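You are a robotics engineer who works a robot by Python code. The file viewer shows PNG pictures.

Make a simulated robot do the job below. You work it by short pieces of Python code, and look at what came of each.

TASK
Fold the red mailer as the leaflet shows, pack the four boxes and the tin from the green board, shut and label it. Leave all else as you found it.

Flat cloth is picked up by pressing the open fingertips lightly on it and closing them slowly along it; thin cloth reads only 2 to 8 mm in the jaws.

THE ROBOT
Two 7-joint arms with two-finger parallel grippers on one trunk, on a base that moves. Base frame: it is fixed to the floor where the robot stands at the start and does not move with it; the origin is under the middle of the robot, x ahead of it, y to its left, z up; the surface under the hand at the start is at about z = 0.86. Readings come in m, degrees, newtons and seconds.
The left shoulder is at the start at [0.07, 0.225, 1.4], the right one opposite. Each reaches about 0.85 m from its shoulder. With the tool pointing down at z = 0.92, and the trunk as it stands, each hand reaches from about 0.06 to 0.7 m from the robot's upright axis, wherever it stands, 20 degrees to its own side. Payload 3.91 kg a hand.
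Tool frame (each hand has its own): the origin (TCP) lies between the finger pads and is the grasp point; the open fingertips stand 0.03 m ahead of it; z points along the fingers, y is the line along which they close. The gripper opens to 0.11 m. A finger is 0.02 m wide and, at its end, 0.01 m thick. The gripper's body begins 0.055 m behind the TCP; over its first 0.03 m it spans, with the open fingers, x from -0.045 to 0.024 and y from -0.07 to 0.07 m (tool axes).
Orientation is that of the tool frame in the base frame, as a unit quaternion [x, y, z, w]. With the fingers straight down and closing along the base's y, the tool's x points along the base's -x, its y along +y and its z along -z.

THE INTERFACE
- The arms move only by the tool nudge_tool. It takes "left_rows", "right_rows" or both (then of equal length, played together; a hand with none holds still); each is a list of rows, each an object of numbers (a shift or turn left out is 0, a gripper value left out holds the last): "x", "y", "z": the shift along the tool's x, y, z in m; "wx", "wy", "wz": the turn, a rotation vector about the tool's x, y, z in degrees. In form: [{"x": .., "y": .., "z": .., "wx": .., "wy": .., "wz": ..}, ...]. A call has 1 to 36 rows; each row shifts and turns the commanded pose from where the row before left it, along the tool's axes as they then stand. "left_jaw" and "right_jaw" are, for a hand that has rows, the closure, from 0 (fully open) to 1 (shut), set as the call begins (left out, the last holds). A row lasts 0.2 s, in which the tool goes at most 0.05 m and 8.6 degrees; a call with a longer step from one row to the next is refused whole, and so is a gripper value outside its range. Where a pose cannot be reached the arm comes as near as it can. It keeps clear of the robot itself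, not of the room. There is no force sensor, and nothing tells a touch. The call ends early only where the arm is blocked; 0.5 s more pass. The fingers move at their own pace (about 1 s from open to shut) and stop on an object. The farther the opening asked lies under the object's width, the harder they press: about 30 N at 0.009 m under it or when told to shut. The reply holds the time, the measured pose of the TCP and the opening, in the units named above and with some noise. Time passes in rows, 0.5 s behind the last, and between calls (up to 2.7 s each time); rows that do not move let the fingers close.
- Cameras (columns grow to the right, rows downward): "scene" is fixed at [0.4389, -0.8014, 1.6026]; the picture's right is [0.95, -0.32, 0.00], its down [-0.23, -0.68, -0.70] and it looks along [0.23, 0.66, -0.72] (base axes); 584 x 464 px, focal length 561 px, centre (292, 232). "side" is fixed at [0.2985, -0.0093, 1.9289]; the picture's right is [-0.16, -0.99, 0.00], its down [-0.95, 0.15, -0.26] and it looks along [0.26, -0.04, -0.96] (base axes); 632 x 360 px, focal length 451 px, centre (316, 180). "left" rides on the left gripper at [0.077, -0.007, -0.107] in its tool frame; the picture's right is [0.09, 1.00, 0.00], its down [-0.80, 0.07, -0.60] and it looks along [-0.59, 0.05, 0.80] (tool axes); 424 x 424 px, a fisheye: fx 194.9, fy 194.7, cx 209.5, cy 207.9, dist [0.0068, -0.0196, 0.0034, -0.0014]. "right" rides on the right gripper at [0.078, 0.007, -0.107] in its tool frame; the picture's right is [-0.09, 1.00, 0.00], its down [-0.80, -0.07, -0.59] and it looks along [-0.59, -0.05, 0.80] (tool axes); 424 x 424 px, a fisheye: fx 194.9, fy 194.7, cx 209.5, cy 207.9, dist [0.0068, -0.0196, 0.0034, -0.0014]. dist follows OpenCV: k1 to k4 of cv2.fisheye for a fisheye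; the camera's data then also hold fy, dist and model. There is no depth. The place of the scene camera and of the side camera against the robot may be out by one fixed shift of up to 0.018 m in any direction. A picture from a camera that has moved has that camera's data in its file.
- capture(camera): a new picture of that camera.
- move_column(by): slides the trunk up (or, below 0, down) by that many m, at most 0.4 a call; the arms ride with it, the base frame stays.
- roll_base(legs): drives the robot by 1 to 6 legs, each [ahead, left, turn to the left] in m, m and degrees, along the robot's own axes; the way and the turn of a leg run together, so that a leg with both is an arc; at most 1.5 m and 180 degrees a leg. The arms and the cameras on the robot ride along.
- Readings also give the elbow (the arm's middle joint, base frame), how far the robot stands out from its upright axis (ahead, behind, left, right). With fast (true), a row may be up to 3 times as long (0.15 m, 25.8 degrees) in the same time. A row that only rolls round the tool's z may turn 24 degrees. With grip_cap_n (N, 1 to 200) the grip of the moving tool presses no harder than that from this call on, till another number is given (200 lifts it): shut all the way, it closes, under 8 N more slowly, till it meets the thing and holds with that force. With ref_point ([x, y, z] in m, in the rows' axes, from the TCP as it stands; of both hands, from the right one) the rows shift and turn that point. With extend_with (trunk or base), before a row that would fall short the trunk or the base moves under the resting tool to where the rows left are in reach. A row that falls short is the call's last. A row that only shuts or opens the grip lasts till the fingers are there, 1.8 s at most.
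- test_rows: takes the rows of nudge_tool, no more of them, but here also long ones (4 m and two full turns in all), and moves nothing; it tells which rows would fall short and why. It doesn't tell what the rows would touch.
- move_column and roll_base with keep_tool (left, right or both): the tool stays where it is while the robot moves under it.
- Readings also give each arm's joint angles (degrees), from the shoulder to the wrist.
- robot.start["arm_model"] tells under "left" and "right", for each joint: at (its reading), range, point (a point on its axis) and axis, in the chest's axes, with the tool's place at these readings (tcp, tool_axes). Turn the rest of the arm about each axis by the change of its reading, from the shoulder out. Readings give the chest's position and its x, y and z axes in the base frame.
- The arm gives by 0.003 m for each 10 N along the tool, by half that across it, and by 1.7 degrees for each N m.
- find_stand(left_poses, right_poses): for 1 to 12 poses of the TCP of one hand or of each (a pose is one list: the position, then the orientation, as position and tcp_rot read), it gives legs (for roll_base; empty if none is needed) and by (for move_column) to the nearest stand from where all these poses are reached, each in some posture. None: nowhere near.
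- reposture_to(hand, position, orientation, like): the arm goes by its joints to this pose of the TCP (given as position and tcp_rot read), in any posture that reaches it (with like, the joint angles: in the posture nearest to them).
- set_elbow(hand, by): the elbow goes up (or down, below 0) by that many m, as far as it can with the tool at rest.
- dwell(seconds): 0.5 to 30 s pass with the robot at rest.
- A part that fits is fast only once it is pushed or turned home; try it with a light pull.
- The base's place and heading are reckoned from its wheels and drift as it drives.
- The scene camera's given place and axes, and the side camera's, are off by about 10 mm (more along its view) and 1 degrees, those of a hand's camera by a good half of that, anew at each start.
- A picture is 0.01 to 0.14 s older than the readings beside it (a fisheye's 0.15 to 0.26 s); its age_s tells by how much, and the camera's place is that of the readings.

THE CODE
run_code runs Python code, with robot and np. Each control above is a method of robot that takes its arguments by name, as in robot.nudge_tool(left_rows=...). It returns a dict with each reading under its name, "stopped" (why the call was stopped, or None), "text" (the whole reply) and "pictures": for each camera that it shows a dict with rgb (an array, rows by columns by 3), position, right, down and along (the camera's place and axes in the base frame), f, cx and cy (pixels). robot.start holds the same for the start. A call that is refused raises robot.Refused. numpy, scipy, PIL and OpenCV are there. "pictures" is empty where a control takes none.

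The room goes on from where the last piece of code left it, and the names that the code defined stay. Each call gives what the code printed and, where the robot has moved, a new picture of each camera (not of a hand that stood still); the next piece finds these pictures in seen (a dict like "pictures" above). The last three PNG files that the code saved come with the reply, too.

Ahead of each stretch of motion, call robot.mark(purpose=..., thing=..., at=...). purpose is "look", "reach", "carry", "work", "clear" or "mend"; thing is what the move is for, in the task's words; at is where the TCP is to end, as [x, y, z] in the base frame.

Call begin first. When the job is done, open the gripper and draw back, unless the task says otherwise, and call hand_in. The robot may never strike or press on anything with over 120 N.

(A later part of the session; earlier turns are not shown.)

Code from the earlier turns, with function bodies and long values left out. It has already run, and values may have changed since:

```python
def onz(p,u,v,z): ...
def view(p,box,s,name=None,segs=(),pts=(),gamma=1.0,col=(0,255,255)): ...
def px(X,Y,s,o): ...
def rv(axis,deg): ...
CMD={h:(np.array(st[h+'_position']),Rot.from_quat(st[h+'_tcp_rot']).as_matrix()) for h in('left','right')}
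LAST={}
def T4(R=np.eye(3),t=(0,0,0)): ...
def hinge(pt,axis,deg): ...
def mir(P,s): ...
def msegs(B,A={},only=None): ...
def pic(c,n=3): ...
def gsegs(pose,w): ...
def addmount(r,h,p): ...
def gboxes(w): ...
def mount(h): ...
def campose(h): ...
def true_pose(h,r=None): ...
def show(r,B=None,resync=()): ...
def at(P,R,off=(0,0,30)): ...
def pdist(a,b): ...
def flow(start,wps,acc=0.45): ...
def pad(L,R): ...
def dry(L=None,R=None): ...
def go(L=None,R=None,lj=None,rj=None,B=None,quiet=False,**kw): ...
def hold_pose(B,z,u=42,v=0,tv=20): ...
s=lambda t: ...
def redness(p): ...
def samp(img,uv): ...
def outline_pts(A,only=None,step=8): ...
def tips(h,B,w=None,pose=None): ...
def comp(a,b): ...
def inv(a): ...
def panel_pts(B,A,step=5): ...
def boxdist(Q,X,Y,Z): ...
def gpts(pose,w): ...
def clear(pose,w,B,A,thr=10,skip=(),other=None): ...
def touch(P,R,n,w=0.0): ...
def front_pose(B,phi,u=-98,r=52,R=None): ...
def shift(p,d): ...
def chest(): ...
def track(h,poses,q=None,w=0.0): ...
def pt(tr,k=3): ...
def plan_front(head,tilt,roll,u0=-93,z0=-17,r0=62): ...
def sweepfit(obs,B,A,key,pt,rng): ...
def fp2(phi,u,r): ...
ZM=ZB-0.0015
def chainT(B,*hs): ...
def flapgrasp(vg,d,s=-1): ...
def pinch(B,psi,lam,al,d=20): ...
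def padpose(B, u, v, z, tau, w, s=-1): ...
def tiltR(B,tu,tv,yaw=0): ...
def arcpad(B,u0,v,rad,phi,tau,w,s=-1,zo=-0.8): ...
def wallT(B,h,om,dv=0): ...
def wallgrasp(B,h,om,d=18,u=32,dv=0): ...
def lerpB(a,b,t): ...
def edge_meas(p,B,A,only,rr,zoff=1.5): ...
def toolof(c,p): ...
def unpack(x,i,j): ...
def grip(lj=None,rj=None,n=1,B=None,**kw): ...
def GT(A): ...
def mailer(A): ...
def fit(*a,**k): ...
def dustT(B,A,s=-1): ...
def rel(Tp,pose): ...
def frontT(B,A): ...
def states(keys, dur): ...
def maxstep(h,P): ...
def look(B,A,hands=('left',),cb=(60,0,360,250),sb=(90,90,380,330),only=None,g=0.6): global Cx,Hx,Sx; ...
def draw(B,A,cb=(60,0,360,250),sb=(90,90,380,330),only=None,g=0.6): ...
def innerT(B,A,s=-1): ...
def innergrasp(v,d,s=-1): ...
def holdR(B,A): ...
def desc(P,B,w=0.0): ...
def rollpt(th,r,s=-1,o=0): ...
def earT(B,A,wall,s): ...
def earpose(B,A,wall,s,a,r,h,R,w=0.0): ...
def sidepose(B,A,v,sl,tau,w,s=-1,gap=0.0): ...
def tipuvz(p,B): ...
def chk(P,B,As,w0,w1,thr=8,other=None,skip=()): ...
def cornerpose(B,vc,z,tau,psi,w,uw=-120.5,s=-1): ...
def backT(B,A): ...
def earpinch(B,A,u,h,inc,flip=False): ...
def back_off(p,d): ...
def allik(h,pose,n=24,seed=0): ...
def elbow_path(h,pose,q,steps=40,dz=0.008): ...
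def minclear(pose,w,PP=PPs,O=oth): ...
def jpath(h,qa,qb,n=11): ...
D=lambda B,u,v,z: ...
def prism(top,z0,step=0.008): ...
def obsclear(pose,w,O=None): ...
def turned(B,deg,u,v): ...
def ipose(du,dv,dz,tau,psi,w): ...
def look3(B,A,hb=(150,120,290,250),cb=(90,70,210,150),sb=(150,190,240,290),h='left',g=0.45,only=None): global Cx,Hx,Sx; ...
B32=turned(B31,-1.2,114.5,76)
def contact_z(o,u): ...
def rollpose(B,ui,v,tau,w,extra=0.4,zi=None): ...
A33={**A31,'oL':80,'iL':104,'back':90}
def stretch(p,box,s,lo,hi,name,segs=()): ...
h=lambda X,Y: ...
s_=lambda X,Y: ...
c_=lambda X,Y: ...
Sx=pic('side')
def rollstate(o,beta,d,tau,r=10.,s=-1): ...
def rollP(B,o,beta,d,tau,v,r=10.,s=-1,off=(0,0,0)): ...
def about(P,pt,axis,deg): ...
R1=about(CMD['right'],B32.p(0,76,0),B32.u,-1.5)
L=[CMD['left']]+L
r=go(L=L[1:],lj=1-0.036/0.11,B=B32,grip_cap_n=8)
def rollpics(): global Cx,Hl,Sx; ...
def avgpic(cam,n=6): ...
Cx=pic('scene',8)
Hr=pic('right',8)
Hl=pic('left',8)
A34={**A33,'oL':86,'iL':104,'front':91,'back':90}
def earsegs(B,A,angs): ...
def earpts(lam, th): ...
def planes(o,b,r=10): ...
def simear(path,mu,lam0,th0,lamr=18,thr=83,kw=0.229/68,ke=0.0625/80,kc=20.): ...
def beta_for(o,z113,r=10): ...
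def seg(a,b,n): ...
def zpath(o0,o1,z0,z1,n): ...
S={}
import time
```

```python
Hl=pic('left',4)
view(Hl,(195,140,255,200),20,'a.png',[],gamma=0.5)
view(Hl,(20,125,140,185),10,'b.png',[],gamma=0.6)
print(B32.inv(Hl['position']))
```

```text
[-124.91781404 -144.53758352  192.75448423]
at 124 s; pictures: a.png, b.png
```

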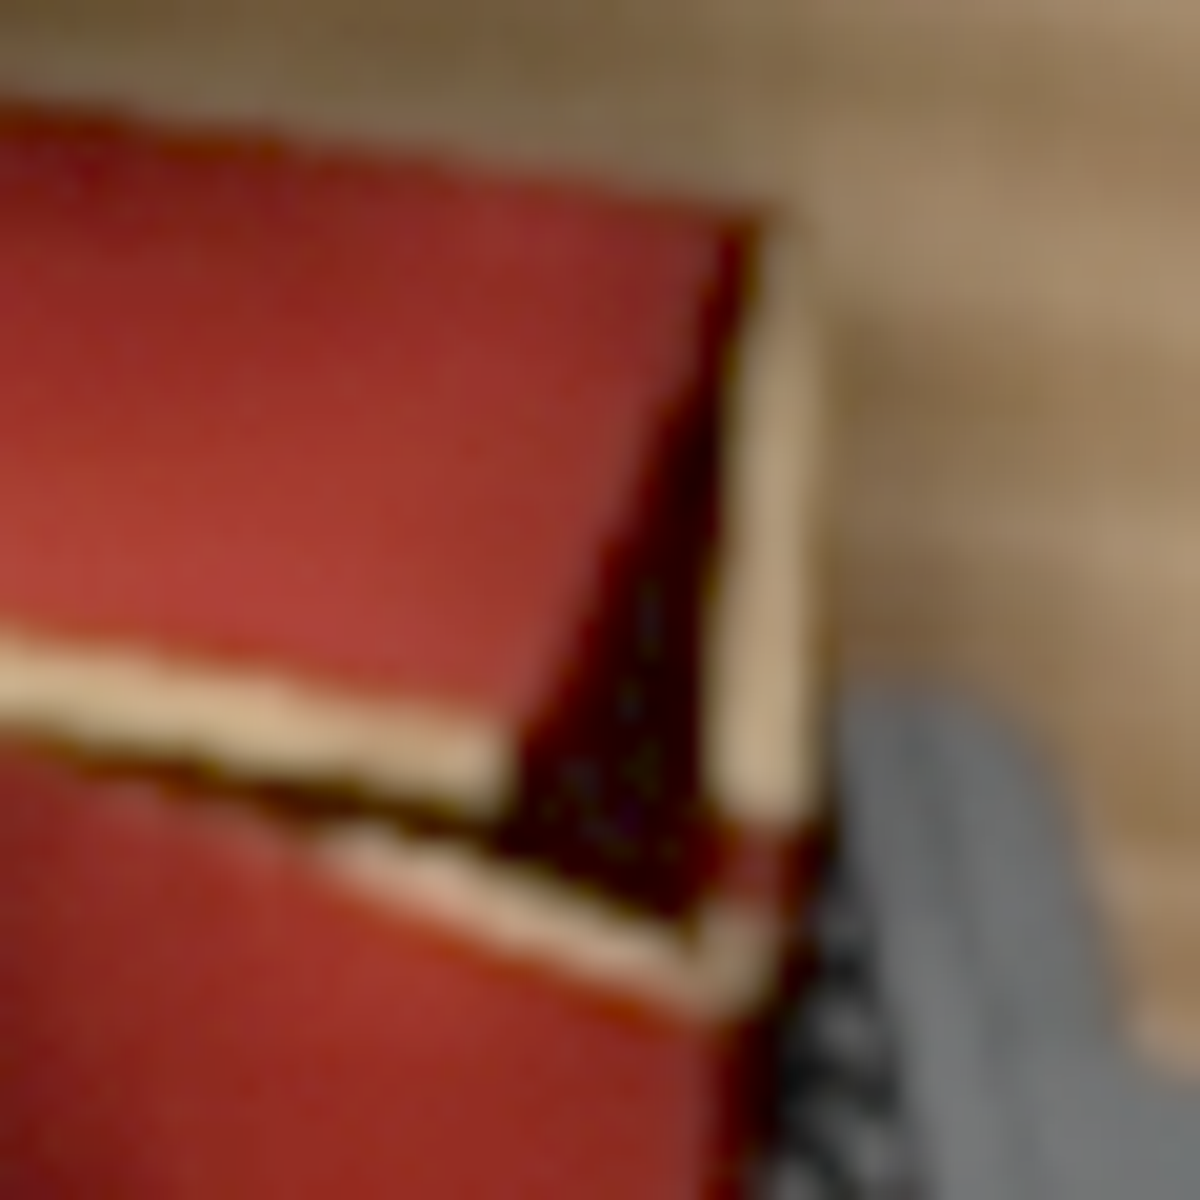

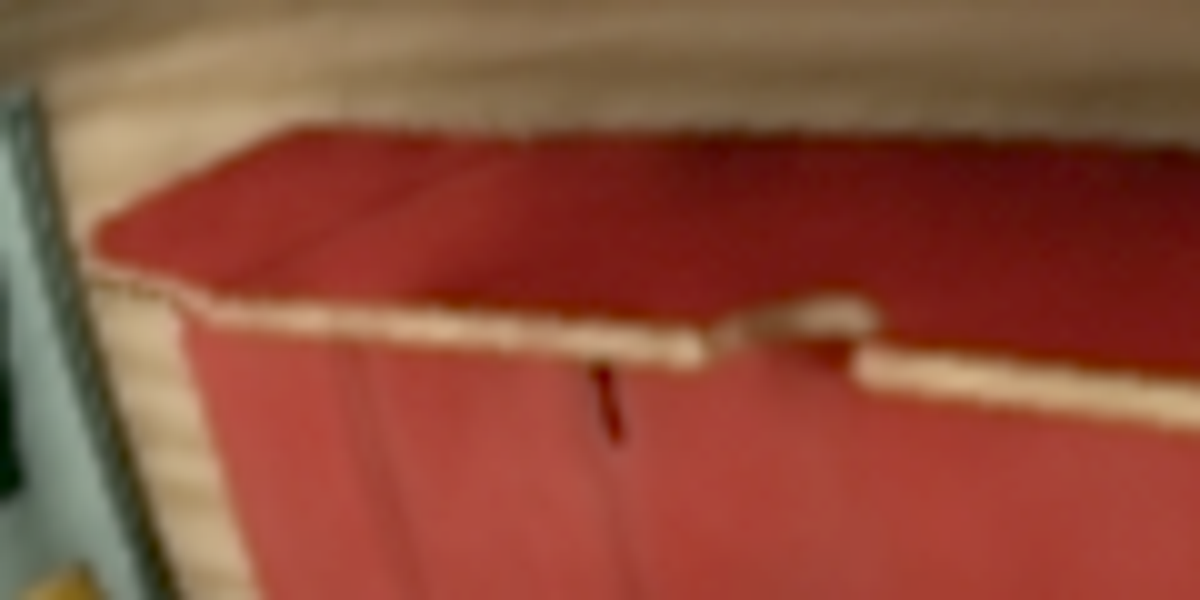

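```python
def bz(p,X,Y,s,o,z,B=None):
    B=B or B32
    return B.inv(onz(p,*px(X,Y,s,o),ZM+z/1000)).round(1)
o=(195,140)
print('outer wall foot',bz(Hl,785,215,20,o,0))
print('outer wall top (68.5)',bz(Hl,760,822,20,o,68.3))
print('crease2',bz(Hl,730,965,20,o,74.7))
print('front top left end',bz(Hl,510,765,20,o,67), 'front top at x=0',bz(Hl,0,685,20,o,67))
print('front foot',bz(Hl,715,212,20,o,-1),bz(Hl,0,95,20,o,-1))
print('outer fingertip pad corner',bz(Hl,840,675,20,o,48.1))
o=(20,125)
print('notch',bz(Hl,858,365,10,o,67),bz(Hl,705,350,10,o,67),'foot',bz(Hl,1200,145,10,o,-1),bz(Hl,700,132,10,o,-1))
print(tips('left',B32,0.0448).round(1))
```

```text
outer wall foot [-111.9  -76.9    0. ]
outer wall top (68.5) [-119.1  -77.9   68.3]
crease2 [-119.2  -75.5   74.7]
front top left end [-109.7  -77.5   67. ] front top at x=0 [-90.2 -76.9  67. ]
front foot [-108.2  -76.    -1. ] [-69.4 -76.1  -1. ]
outer fingertip pad corner [-120.4  -74.6   48.1]
notch [ -4.6 -75.8  67. ] [ 16.3 -75.3  67. ] foot [ -0.9 -74.8  -1. ] [ 85.7 -72.5  -1. ]
[[ -67.   -55.1   60.7]
 [ -67.1  -75.1   60.7]
 [ -75.8  -55.    58.6]
 [ -75.8  -75.    58.5]
 [-119.3  -54.9   48.1]
 [-119.4  -74.9   48. ]
 [-128.1  -54.9   46. ]
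 [-128.1  -74.9   45.9]]
at 124 s; pictures: none, as the robot has not moved
```

```python
def tipP(B,ti,v,tau,w,s=-1,bias=(1.7,0,0.8)):
    return at(B.p(-s*ti[0]-bias[0],v-bias[1],ti[1]-bias[2]),B.R(0,-s*tau),(0,s*w/2,30))
P2=tipP(B32,(-75.6,61.2),-63.8,14,46.3)
print(B32.inv(P2[0]),B32.inv(CMD['left'][0]))
R2=about(CMD['right'],B32.p(0,76,0),B32.u,1.5)
print(dry(L=[P2,P2],R=[R2,R2]))
robot.mark(purpose='mend',thing="the mailer's left inner wall",at=P2[0].round(4).tolist())
r=go(L=[P2,P2],R=[R2,R2],lj=1-0.0463/0.11,B=B32)
print(tips('left',B32,r['left_gripper_width']).round(1)[[3,5]])
Hl=pic('left',4); Cx=pic('scene',6); Hr=pic('right',4)
view(Hl,(195,140,255,200),20,'a.png',[],gamma=0.5)
stretch(Cx,(115,110,205,150),14,0,70,'b.png',[])
stretch(Hr,(240,175,340,235),12,0,70,'c.png',[])
```

```text
[-107.02000293  -63.8          83.90837991] [-108.34068167  -63.5          70.40187252]
every row is in reach
left pos [0.4249 0.2588 0.9442] ('box', [-106.0, -63.0, 83.2]) err [ 1.   0.8 -0.8] rot [-0.1 -0.1 -0.1] w 0.0515 q [60.7, 46.5, -78.4, 111.8, -75.0, -14.8, 147.0]
right pos [ 5.478e-01 -4.000e-04  9.151e-01] ('box', [149.2, 68.1, 54.1]) err [-0.2 -0.1 -0.4] rot [-0.1 -0.2 -0.1] w 0.0024 q [41.9, 53.1, -62.8, 88.3, -44.5, 10.8, 40.3]
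t 126.6 chest [0.0353, 0.1502, 1.3194] base [0.0292, 0.1534, -0.1]
[[ -73.7  -73.    60.3]
 [-123.7  -73.    47.8]]
at 127 s; pictures: scene, left, side, a.png, b.png, c.png
```

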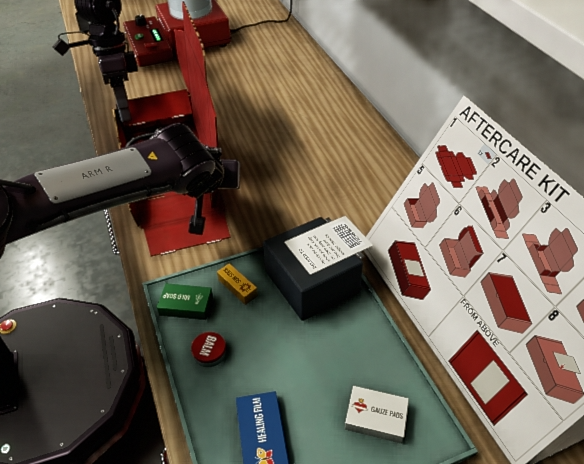

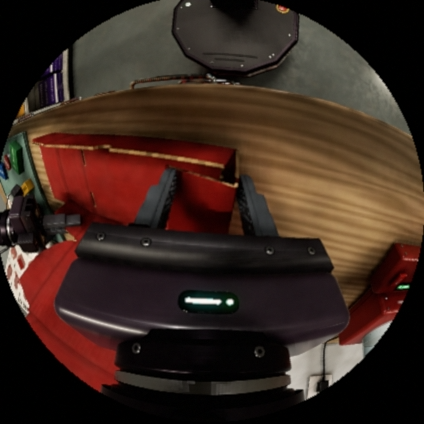

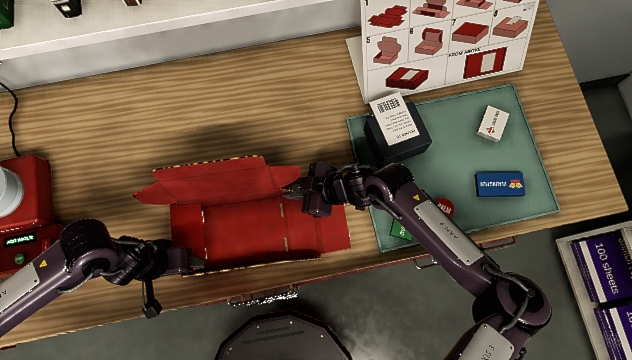

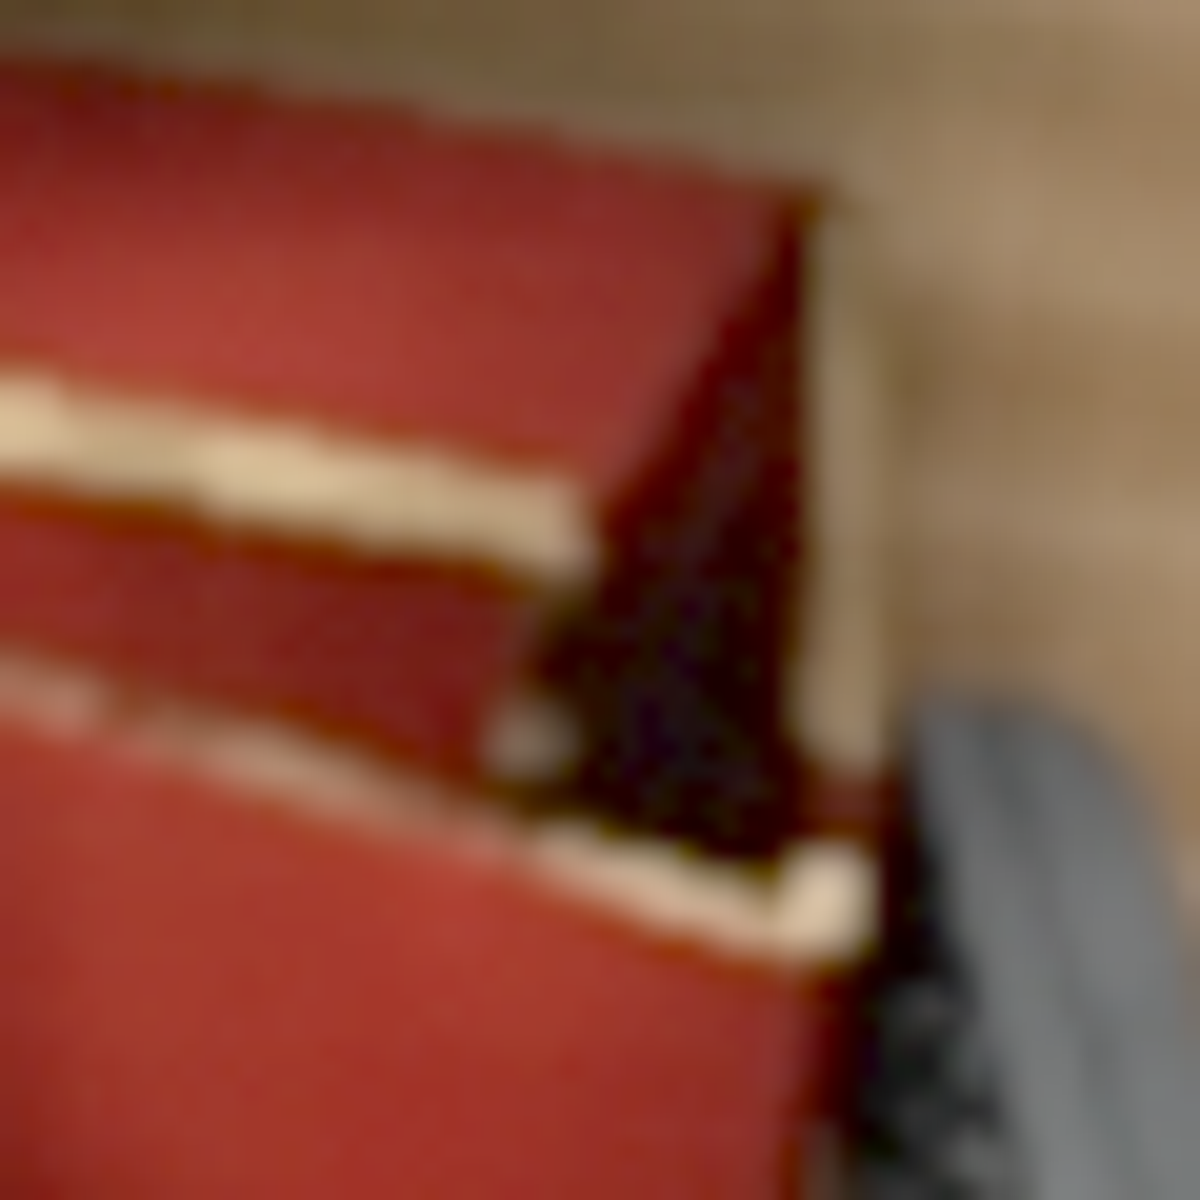

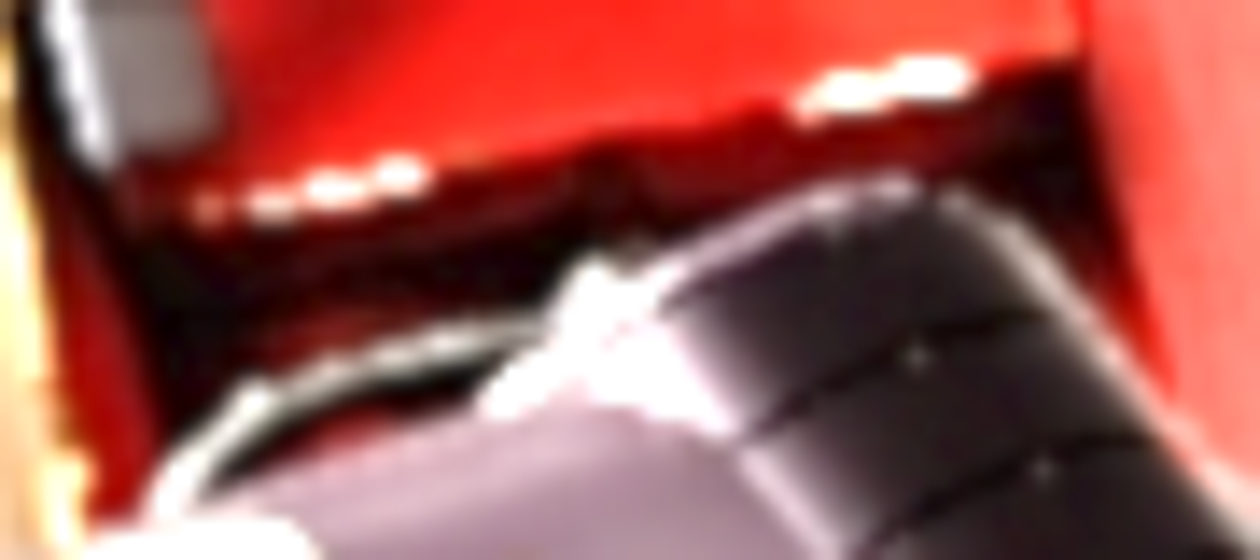

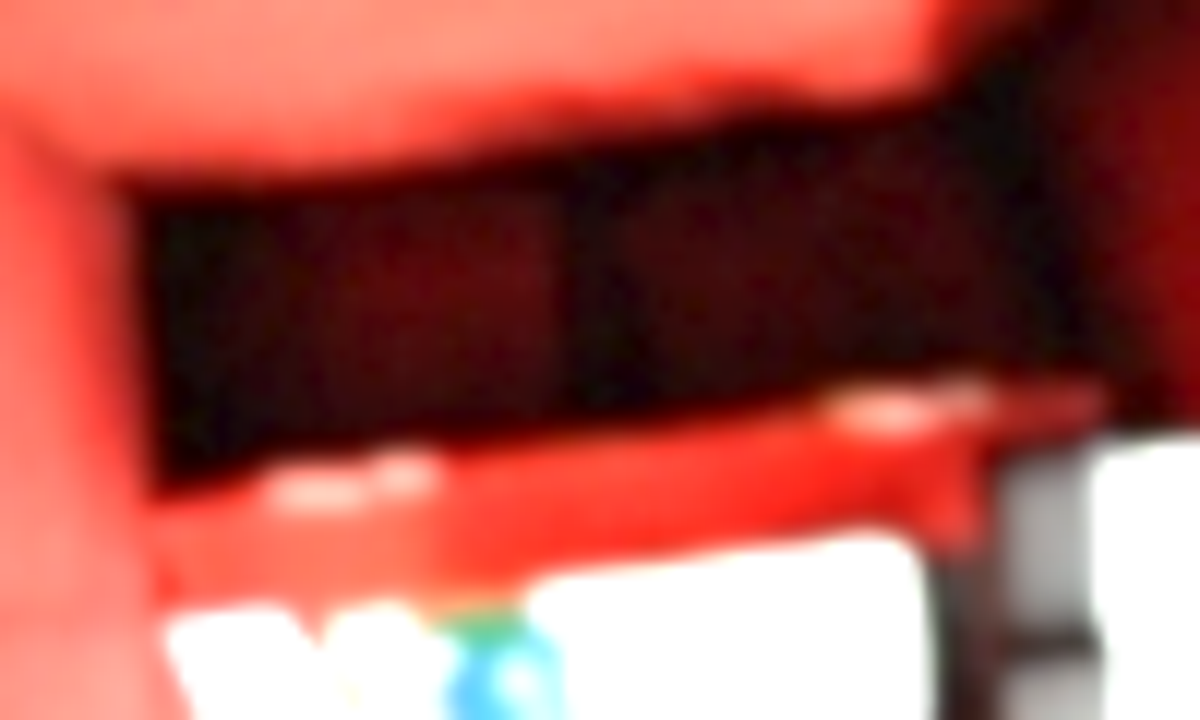

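```python
rc=robot.capture(camera='left'); print({k:v for k,v in rc.items() if k not in('pictures','text')})
Hl=pic('left',4)
view(Hl,(195,140,255,200),20,'a.png',[],gamma=0.5)
view(Hl,(150,130,270,220),10,'b.png',[],gamma=0.5)
o=(195,140)
print('outer wall foot',bz(Hl,835,195,20,o,0))
print('outer wall top (68.5)',bz(Hl,840,775,20,o,68.0))
print('crease2',bz(Hl,825,915,20,o,74.4))
print('front top left end',bz(Hl,590,535,20,o,66.5), 'front top at x=0',bz(Hl,0,425,20,o,66.5))
print('front foot',bz(Hl,780,187,20,o,-1),bz(Hl,0,52,20,o,-1))
print('outer fingertip pad corner',bz(Hl,905,690,20,o,47.8))
```

```text
{'stopped': None, 'taken': ''}
outer wall foot [-115.3  -77.5    0. ]
outer wall top (68.5) [-123.5  -78.6   68. ]
crease2 [-124.1  -76.3   74.4]
front top left end [-112.9  -85.3   66.5] front top at x=0 [-90.6 -85.3  66.5]
front foot [-112.3  -77.    -1. ] [-69.5 -77.1  -1. ]
outer fingertip pad corner [-124.8  -72.8   47.8]
at 127 s; pictures: a.png, b.png
```

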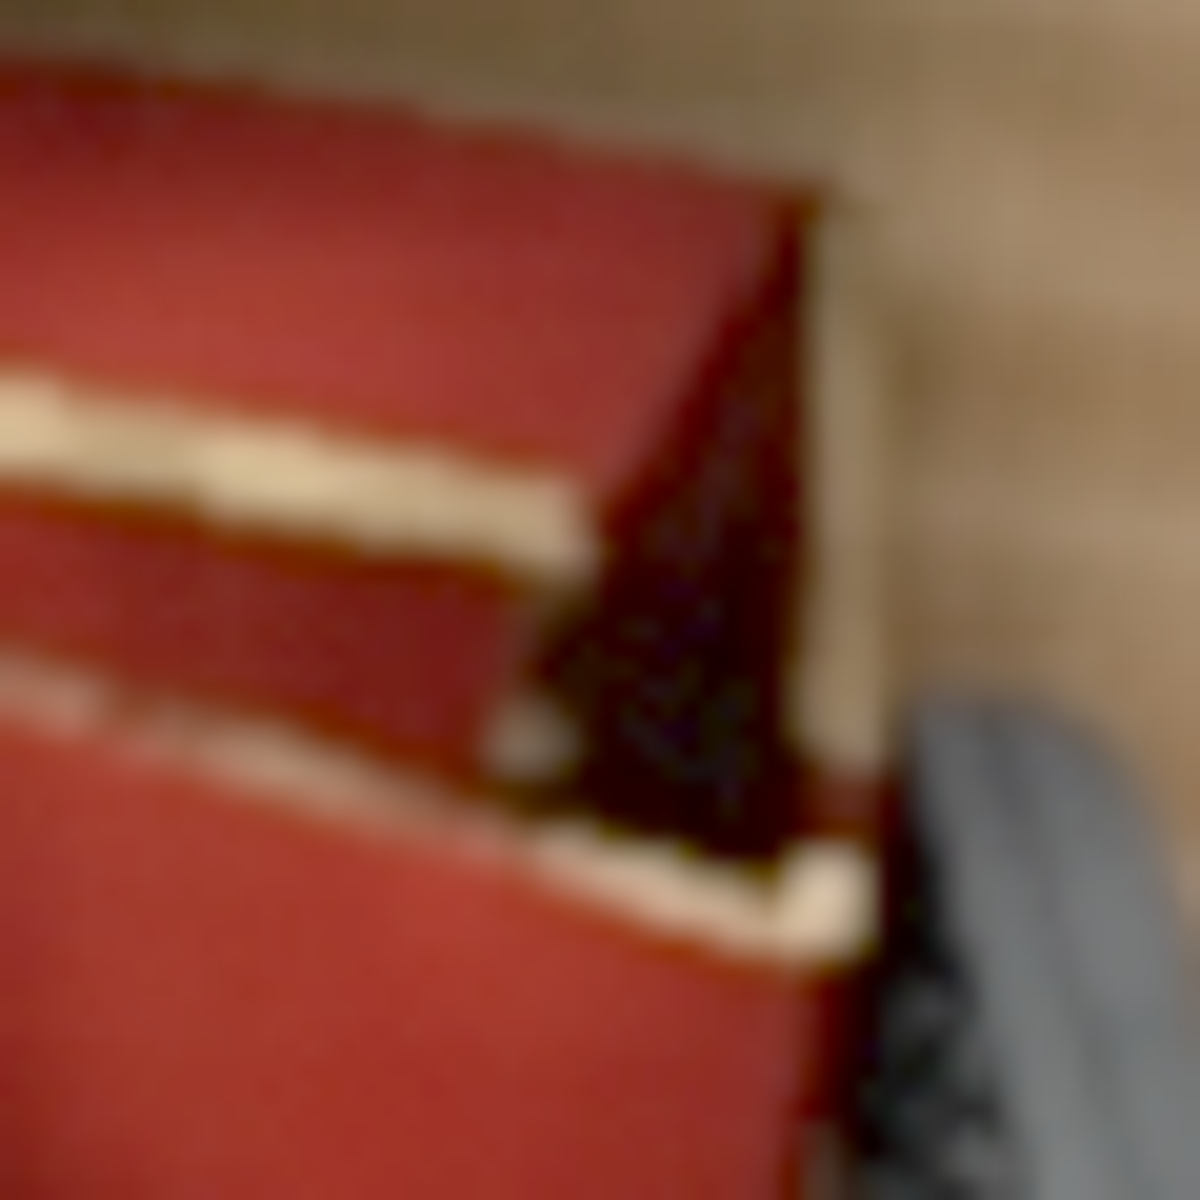

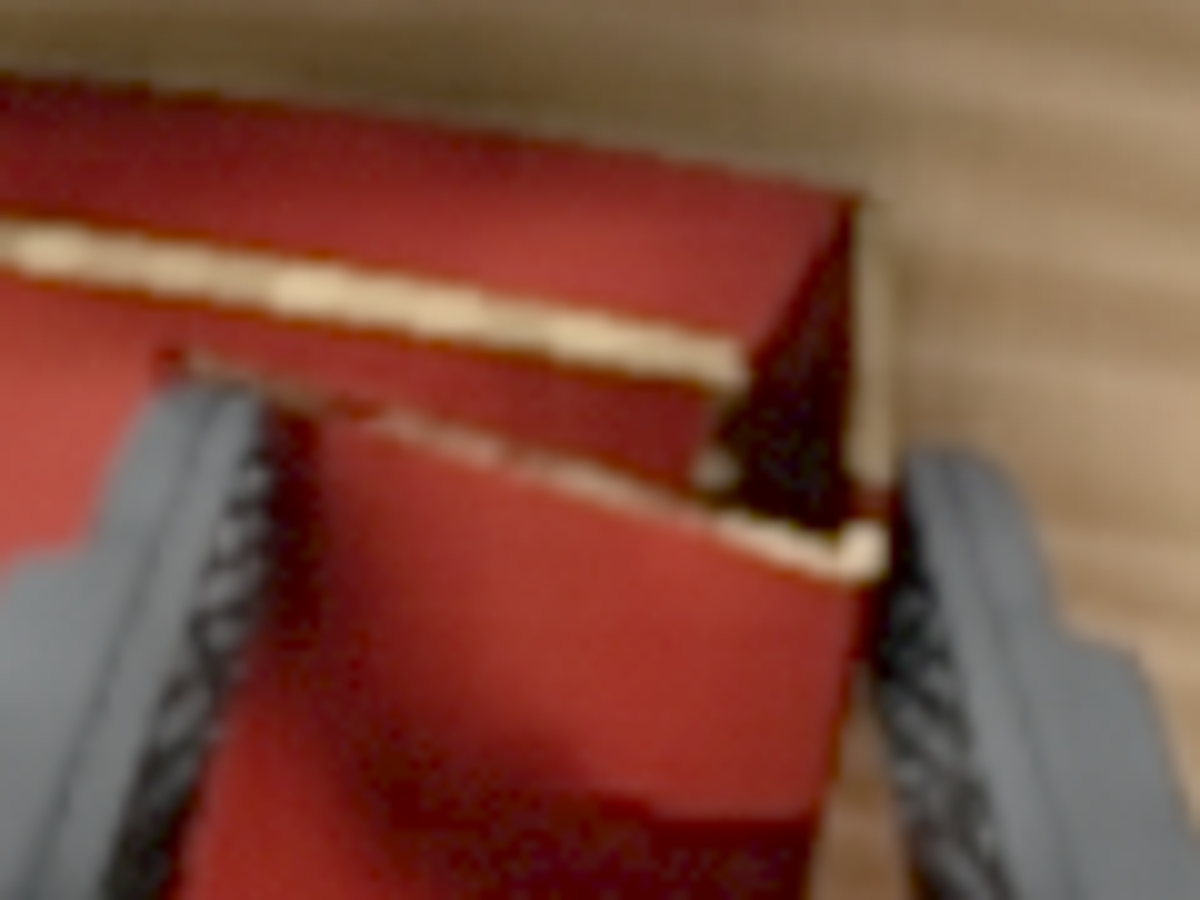

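```python
print(rollstate(83.1,17.5,51.7,14))
P0=rollP(B32,83.1,17.5,51.7,14,-63.8)
OFF=B32.inv(CMD['left'][0])-B32.inv(P0[0]); print('off',OFF)
ks=[(84.2,14),(85.3,13.6),(86.2,13.2),(86.9,12.8),(87.4,12.5)]
L=[]
for o_,t_ in ks:
    b=beta_for(o_,68.5); print(o_,round(b,1),[np.round(x,1) for x in rollstate(o_,b,51.7,t_)]); L.append(rollP(B32,o_,b,51.7,t_,-63.8,off=OFF))
print([B32.inv(p[0]).round(1) for p in [CMD['left']]+L]); print(dry(L=L))
```

```text
(array([-76.11963612,  60.37845187]), np.float64(50.7196363854805), array([-125.87786118,   74.49436628]), np.float64(68.86119855950349))
off [0.96381327 0.         0.55615154]
84.2 21.5 [array([-75.8,  57. ]), np.float64(49.7), array([-124.4,   74.6]), np.float64(68.5)]
85.3 24.6 [array([-75.4,  54.6]), np.float64(49.0), array([-123. ,   74.7]), np.float64(68.5)]
86.2 27.6 [array([-75.3,  52.2]), np.float64(48.2), array([-121.8,   74.8]), np.float64(68.5)]
86.9 30.2 [array([-75.5,  50.1]), np.float64(47.3), array([-120.9,   74.9]), np.float64(68.5)]
87.4 32.3 [array([-75.8,  48.5]), np.float64(46.6), array([-120.3,   74.9]), np.float64(68.5)]
[array([-107. ,  -63.8,   83.9]), array([-106.2,  -63.8,   80.7]), array([-105.3,  -63.8,   78.5]), array([-104.7,  -63.8,   76.5]), array([-104.3,  -63.8,   74.7]), array([-104. ,  -63.8,   73.3])]
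every row is in reach
at 127 s; pictures: scene, side
```

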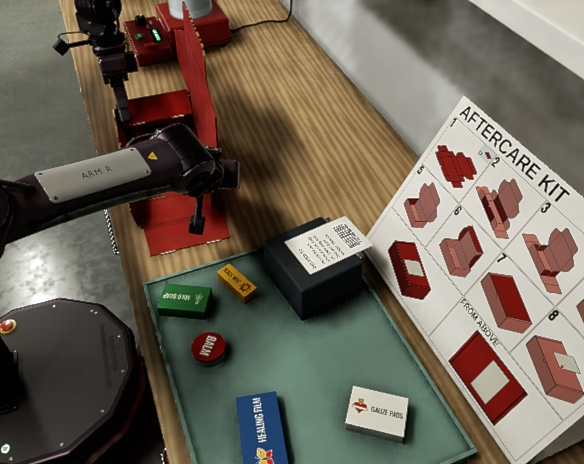

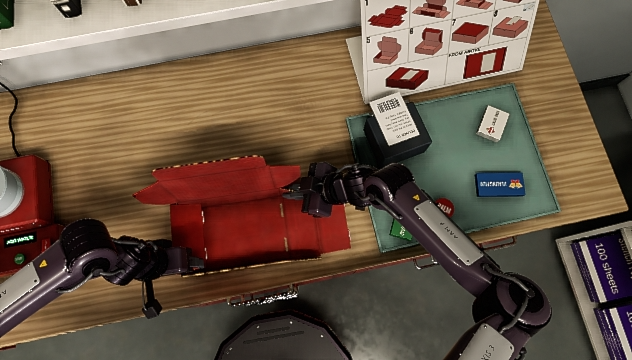

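```python
L=[rollP(B32,o_,beta_for(o_,68.9),51.7,t_,-63.8,off=OFF) for o_,t_ in ks]
robot.mark(purpose='work',thing="the mailer's left inner wall",at=L[-1][0].round(4).tolist())
r=go(L=L,lj=1-0.044/0.11,B=B32,grip_cap_n=3)
print(tips('left',B32,r['left_gripper_width']).round(1)[[3,5]])
Hl=pic('left',4); Cx=pic('scene',6); Hr=pic('right',4)
view(Hl,(195,140,255,200),20,'a.png',[],gamma=0.5)
view(Cx,(105,75,205,150),12,'b.png',[],gamma=0.45)
view(Hl,(150,130,270,220),10,'c.png',[],gamma=0.5)
```

```text
left pos [0.4231 0.255  0.9366] ('box', [-102.1, -64.5, 75.6]) err [ 1.5 -0.7  0.8] rot [-0.1 -0.2  0.2] w 0.043 q [60.5, 44.7, -79.4, 110.6, -75.5, -16.8, 147.9]
right pos [ 5.481e-01 -5.000e-04  9.150e-01] ('box', [149.3, 68.4, 54.0]) err [-0.1  0.2 -0.4] rot [-0.1 -0.1 -0.1] w 0.0024 q [41.8, 53.1, -62.8, 88.3, -44.4, 10.8, 40.3]
t 128.9 chest [0.0355, 0.1503, 1.3194] base [0.0292, 0.1534, -0.1]
[[ -74.5  -74.5   51.1]
 [-116.5  -74.7   41.6]]
at 129 s; pictures: scene, left, side, a.png, b.png, c.png
```

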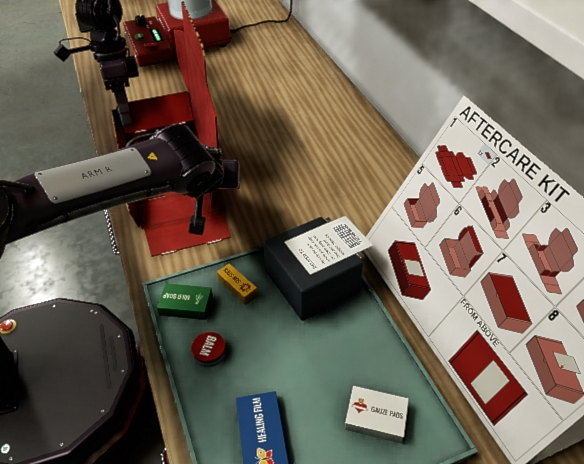

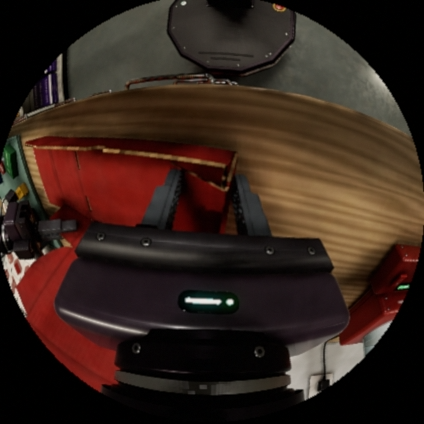

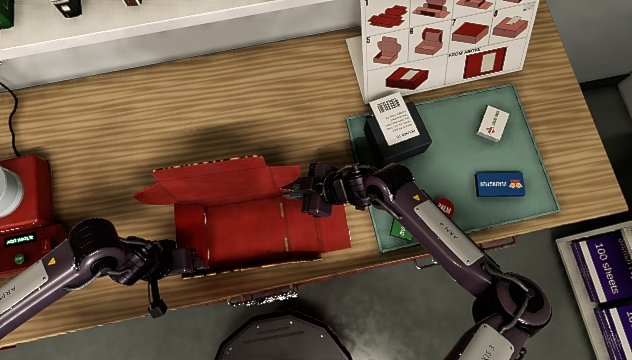

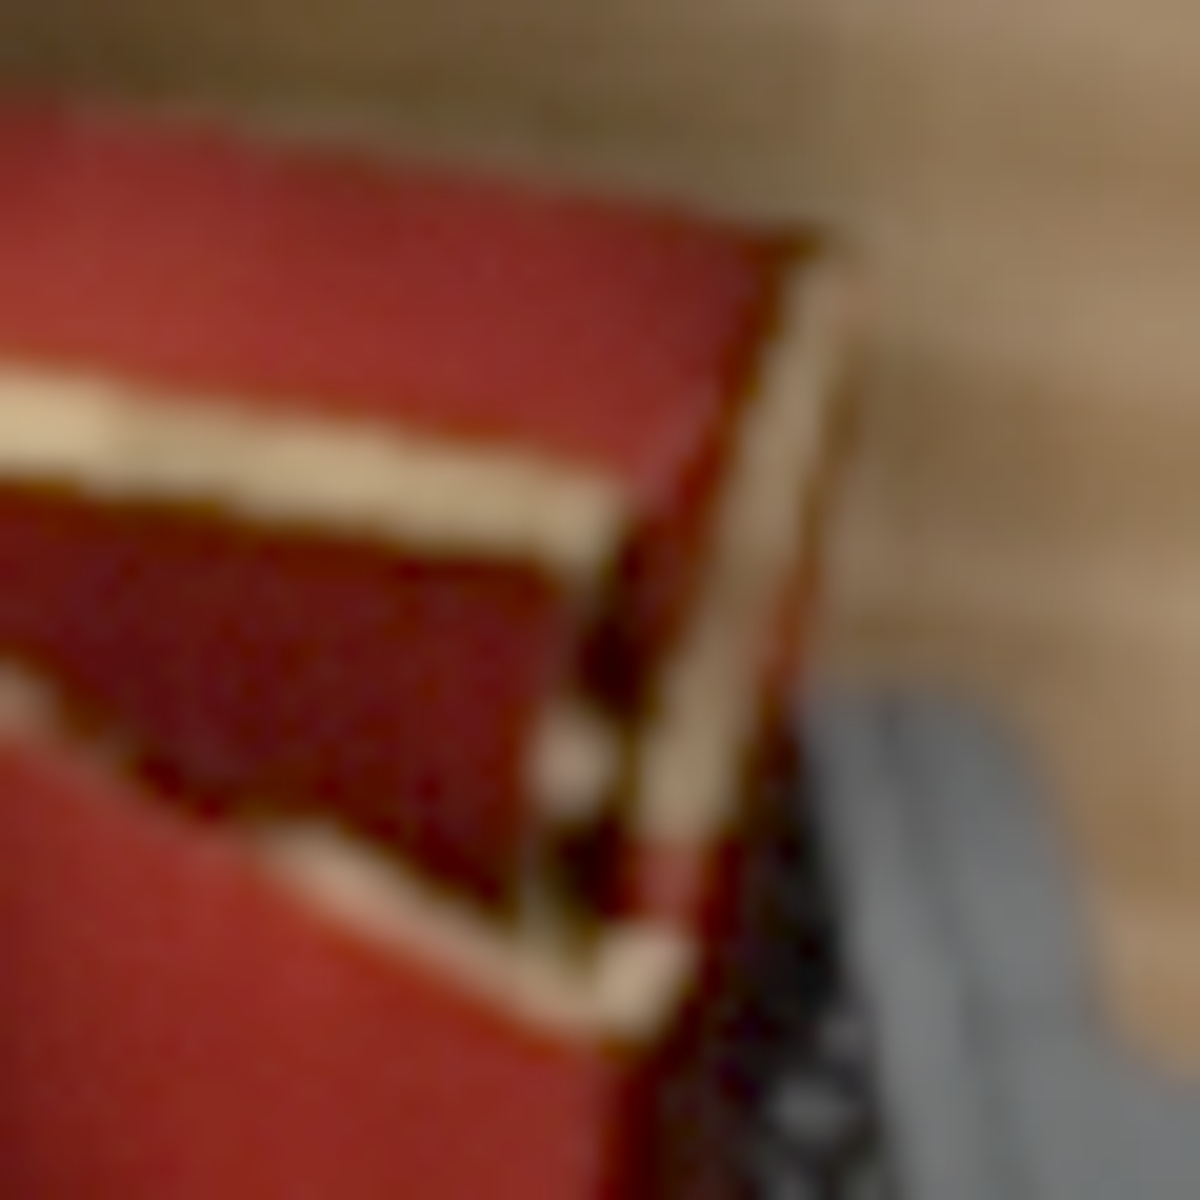

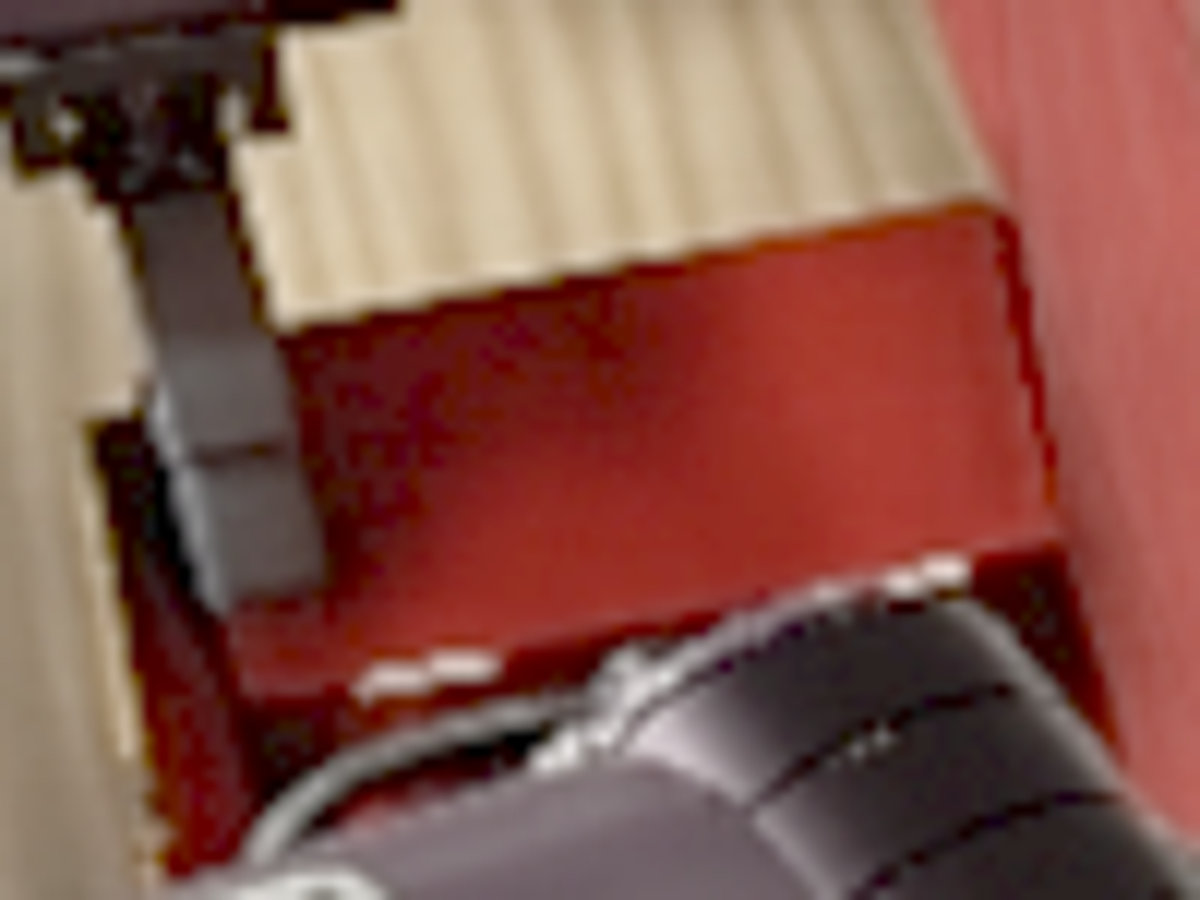

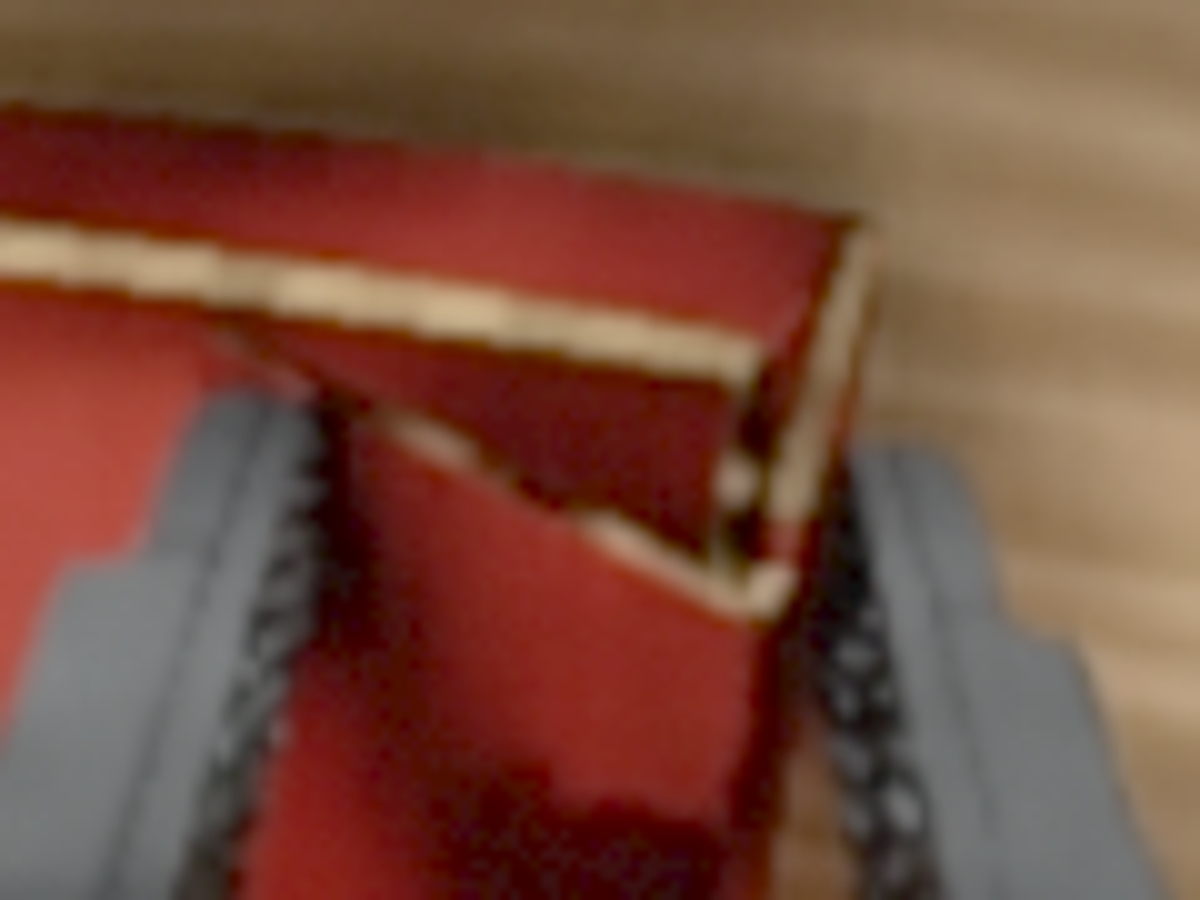

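```python
o=(195,140)
print('outer wall foot',bz(Hl,825,240,20,o,0))
print('outer wall top (68.5)',bz(Hl,675,835,20,o,68.4))
print('crease2',bz(Hl,625,1000,20,o,74.7))
print('front top left end',bz(Hl,620,535,20,o,66), 'front top at x=0',bz(Hl,0,420,20,o,66))
print('front foot',bz(Hl,770,228,20,o,-1),bz(Hl,0,85,20,o,-1))
print('outer fingertip pad corner',bz(Hl,795,690,20,o,41.6))
print('ear top spot',bz(Hl,575,765,20,o,67),bz(Hl,545,920,20,o,68))
print('panel edge pts', [ (z,bz(Hl,0,700,20,o,z)) for z in (55,60,65)])
```

```text
outer wall foot [-113.6  -79.2    0. ]
outer wall top (68.5) [-114.7  -80.5   68.4]
crease2 [-114.4  -77.2   74.7]
front top left end [-111.   -90.3   66. ] front top at x=0 [-88.9 -90.4  66. ]
front foot [-110.7  -78.9   -1. ] [-70.  -79.6  -1. ]
outer fingertip pad corner [-117.2  -73.9   41.6]
ear top spot [-110.8  -81.7   67. ] [-110.7  -75.8   68. ]
panel edge pts [(55, array([-86.8, -73.5,  55. ])), (60, array([-88.1, -76.1,  60. ])), (65, array([-89.4, -78.8,  65. ]))]
at 129 s; pictures: none, as the robot has not moved
```

```python
S={}
for ob,o1,o2 in((75,75,85),(75,79,86),(78,78,86),(78,81,87),(81,81,87),(83,83,88)):
    S[(ob,o1,o2)]=zpath(89,ob,70.7,70.7,60)+zpath(ob,o1,70.7,70.7,30)+zpath(o1,o2,70.7,66.8,200)+zpath(o2,89.5,66.8,66.8,60)
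for mu in(0.45,0.55,0.65,0.75):
    for k,p in S.items():
        lg=simear(p,mu,10.6,89.5)
        print(mu,k,'n',len(lg),'/',len(p),'maxlean %.1f maxN %.1f maxear %.1f'%(lg[:,2].max(),lg[:,4].max(),lg[:,3].max()),'end',lg[-1].round(1))
```

```text
0.45 (75, 75, 85) n 350 / 350 maxlean 11.2 maxN 2.6 maxear 89.5 end [89.5 51.5  5.7 89.5  1. ]
0.45 (75, 79, 86) n 350 / 350 maxlean 11.2 maxN 5.2 maxear 89.5 end [89.5 51.5  5.7 89.5  1.2]
0.45 (78, 78, 86) n 350 / 350 maxlean 11.2 maxN 5.9 maxear 89.5 end [89.5 51.5  5.7 89.5  1.2]
0.45 (78, 81, 87) n 350 / 350 maxlean 11.2 maxN 8.5 maxear 89.5 end [89.5 51.5  5.8 89.5  1.8]
0.45 (81, 81, 87) n 350 / 350 maxlean 11.2 maxN 8.5 maxear 89.5 end [89.5 51.5  5.8 89.5  1.8]
0.45 (83, 83, 88) n 350 / 350 maxlean 11.2 maxN 14.3 maxear 89.4 end [89.5 51.5  6.7 89.4  8.5]
0.55 (75, 75, 85) n 156 / 350 maxlean 11.2 maxN 40.3 maxear 90.5 end [78.3  7.8 10.5 90.5 40.3]
0.55 (75, 79, 86) n 350 / 350 maxlean 11.2 maxN 31.4 maxear 89.6 end [89.5 51.5  5.7 89.5  1.2]
0.55 (78, 78, 86) n 350 / 350 maxlean 11.2 maxN 30.5 maxear 91.6 end [89.5 51.5  5.7 89.5  1.1]
0.55 (78, 81, 87) n 350 / 350 maxlean 11.2 maxN 23.4 maxear 89.5 end [89.5 51.5  5.9 89.5  2.7]
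0.55 (81, 81, 87) n 350 / 350 maxlean 11.2 maxN 26.1 maxear 89.5 end [89.5 51.5  5.9 89.5  2.6]
0.55 (83, 83, 88) n 350 / 350 maxlean 11.2 maxN 17.9 maxear 89.4 end [89.5 51.5  7.1 89.4 11.8]
0.65 (75, 75, 85) n 154 / 350 maxlean 11.2 maxN 40.5 maxear 90.3 end [78.2  7.6 10.6 90.3 40.5]
0.65 (75, 79, 86) n 166 / 350 maxlean 11.2 maxN 40.1 maxear 90.2 end [81.6 13.3 10.5 90.2 40.1]
0.65 (78, 78, 86) n 158 / 350 maxlean 11.2 maxN 40.7 maxear 90.2 end [80.7 11.2 10.6 90.2 40.7]
0.65 (78, 81, 87) n 169 / 350 maxlean 11.2 maxN 40.6 maxear 90.2 end [83.4 16.8 10.5 90.2 40.6]
0.65 (81, 81, 87) n 167 / 350 maxlean 11.2 maxN 40.1 maxear 90.1 end [83.3 16.5 10.6 90.1 40.1]
0.65 (83, 83, 88) n 350 / 350 maxlean 11.2 maxN 37.7 maxear 90.0 end [89.5 51.5  7.5 89.3 14.8]
0.75 (75, 75, 85) n 152 / 350 maxlean 11.2 maxN 40.2 maxear 90.2 end [78.1  7.3 10.6 90.2 40.2]
0.75 (75, 79, 86) n 163 / 350 maxlean 11.2 maxN 40.3 maxear 90.1 end [81.5 12.9 10.6 90.1 40.3]
0.75 (78, 78, 86) n 156 / 350 maxlean 11.2 maxN 40.1 maxear 90.1 end [80.6 11.  10.7 90.1 40.1]
0.75 (78, 81, 87) n 167 / 350 maxlean 11.2 maxN 40.6 maxear 90.1 end [83.3 16.5 10.6 90.1 40.6]
0.75 (81, 81, 87) n 166 / 350 maxlean 11.2 maxN 40.4 maxear 90.1 end [83.3 16.4 10.7 90.1 40.4]
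0.75 (83, 83, 88) n 178 / 350 maxlean 11.2 maxN 40.1 maxear 90.1 end [85.2 22.1 10.6 90.1 40.1]
at 129 s; pictures: none, as the robot has not moved
```

```python
BI=np.array([1.5,-0.3,0.5])
def pinP(C,psi,tau,w,B=None,pitch=0):
    """left hand: rear corner of the inner pad's tip at C (box mm, actual)"""
    B=B or B32
    R=rv([0,0,1],psi)@B.R(0,tau)@rv([0,1,0],pitch)
    return at(B.p(*(np.array(C)-BI)),R,(-10,-w/2,30))
print(tips('left',B32,0.043).round(1))
C0=np.array([-74.5,-54.5,51.1]); E0=np.array([-116,-80.5])
print(B32.inv(pinP(C0,0,12.5,43)[0]),B32.inv(CMD['left'][0]))
Cp=C0+[0,0,-2.5]
LB=[pinP(Cp,0,12.5,47)]+[pinP(Cp,17.3*t,12.5*(1-t),48) for t in(0.15,0.45,0.78,1)]
def cornerC(psi,w,z,a=12.5,E=E0):
    p=np.radians(psi); return np.r_[E+a*np.array([-np.sin(p),np.cos(p)])+w*np.array([np.cos(p),np.sin(p)]),z]
LA=[pinP(cornerC(p,47.4,z),p,0,48) for p,z in((18,52),(23,52.5),(30,52.5),(36,52),(40,50),(41,45),(41,39),(41,35))]
print([cornerC(p,47.4,0).round(1) for p in(18,30,41)])
print(dry(L=LB+LA))
q=LAST['r']['left_joint angles']
```

```text
[[ -65.8  -54.5   53. ]
 [ -65.8  -74.5   53. ]
 [ -74.6  -54.5   51. ]
 [ -74.5  -74.5   51.1]
 [-116.5  -54.7   41.6]
 [-116.5  -74.7   41.6]
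 [-125.3  -54.7   39.6]
 [-125.3  -74.7   39.7]]
[-103.48355257  -64.2          75.23542851] [-103.61052249  -63.8          74.82524921]
[array([-74.8, -54. ,   0. ]), array([-81.2, -46. ,   0. ]), array([-88.4, -40. ,   0. ])]
left hand would fall short: row 5, 7, 8, 9, 10 (row 5: joint 5, 7 at its end (1 is at the shoulder); short by 0.004 m and 4.0 degrees; another posture of the arm reaches the last pose; with extend_with the robot looks for a place from which the rows are in reach)
at 129 s; pictures: scene, side
```

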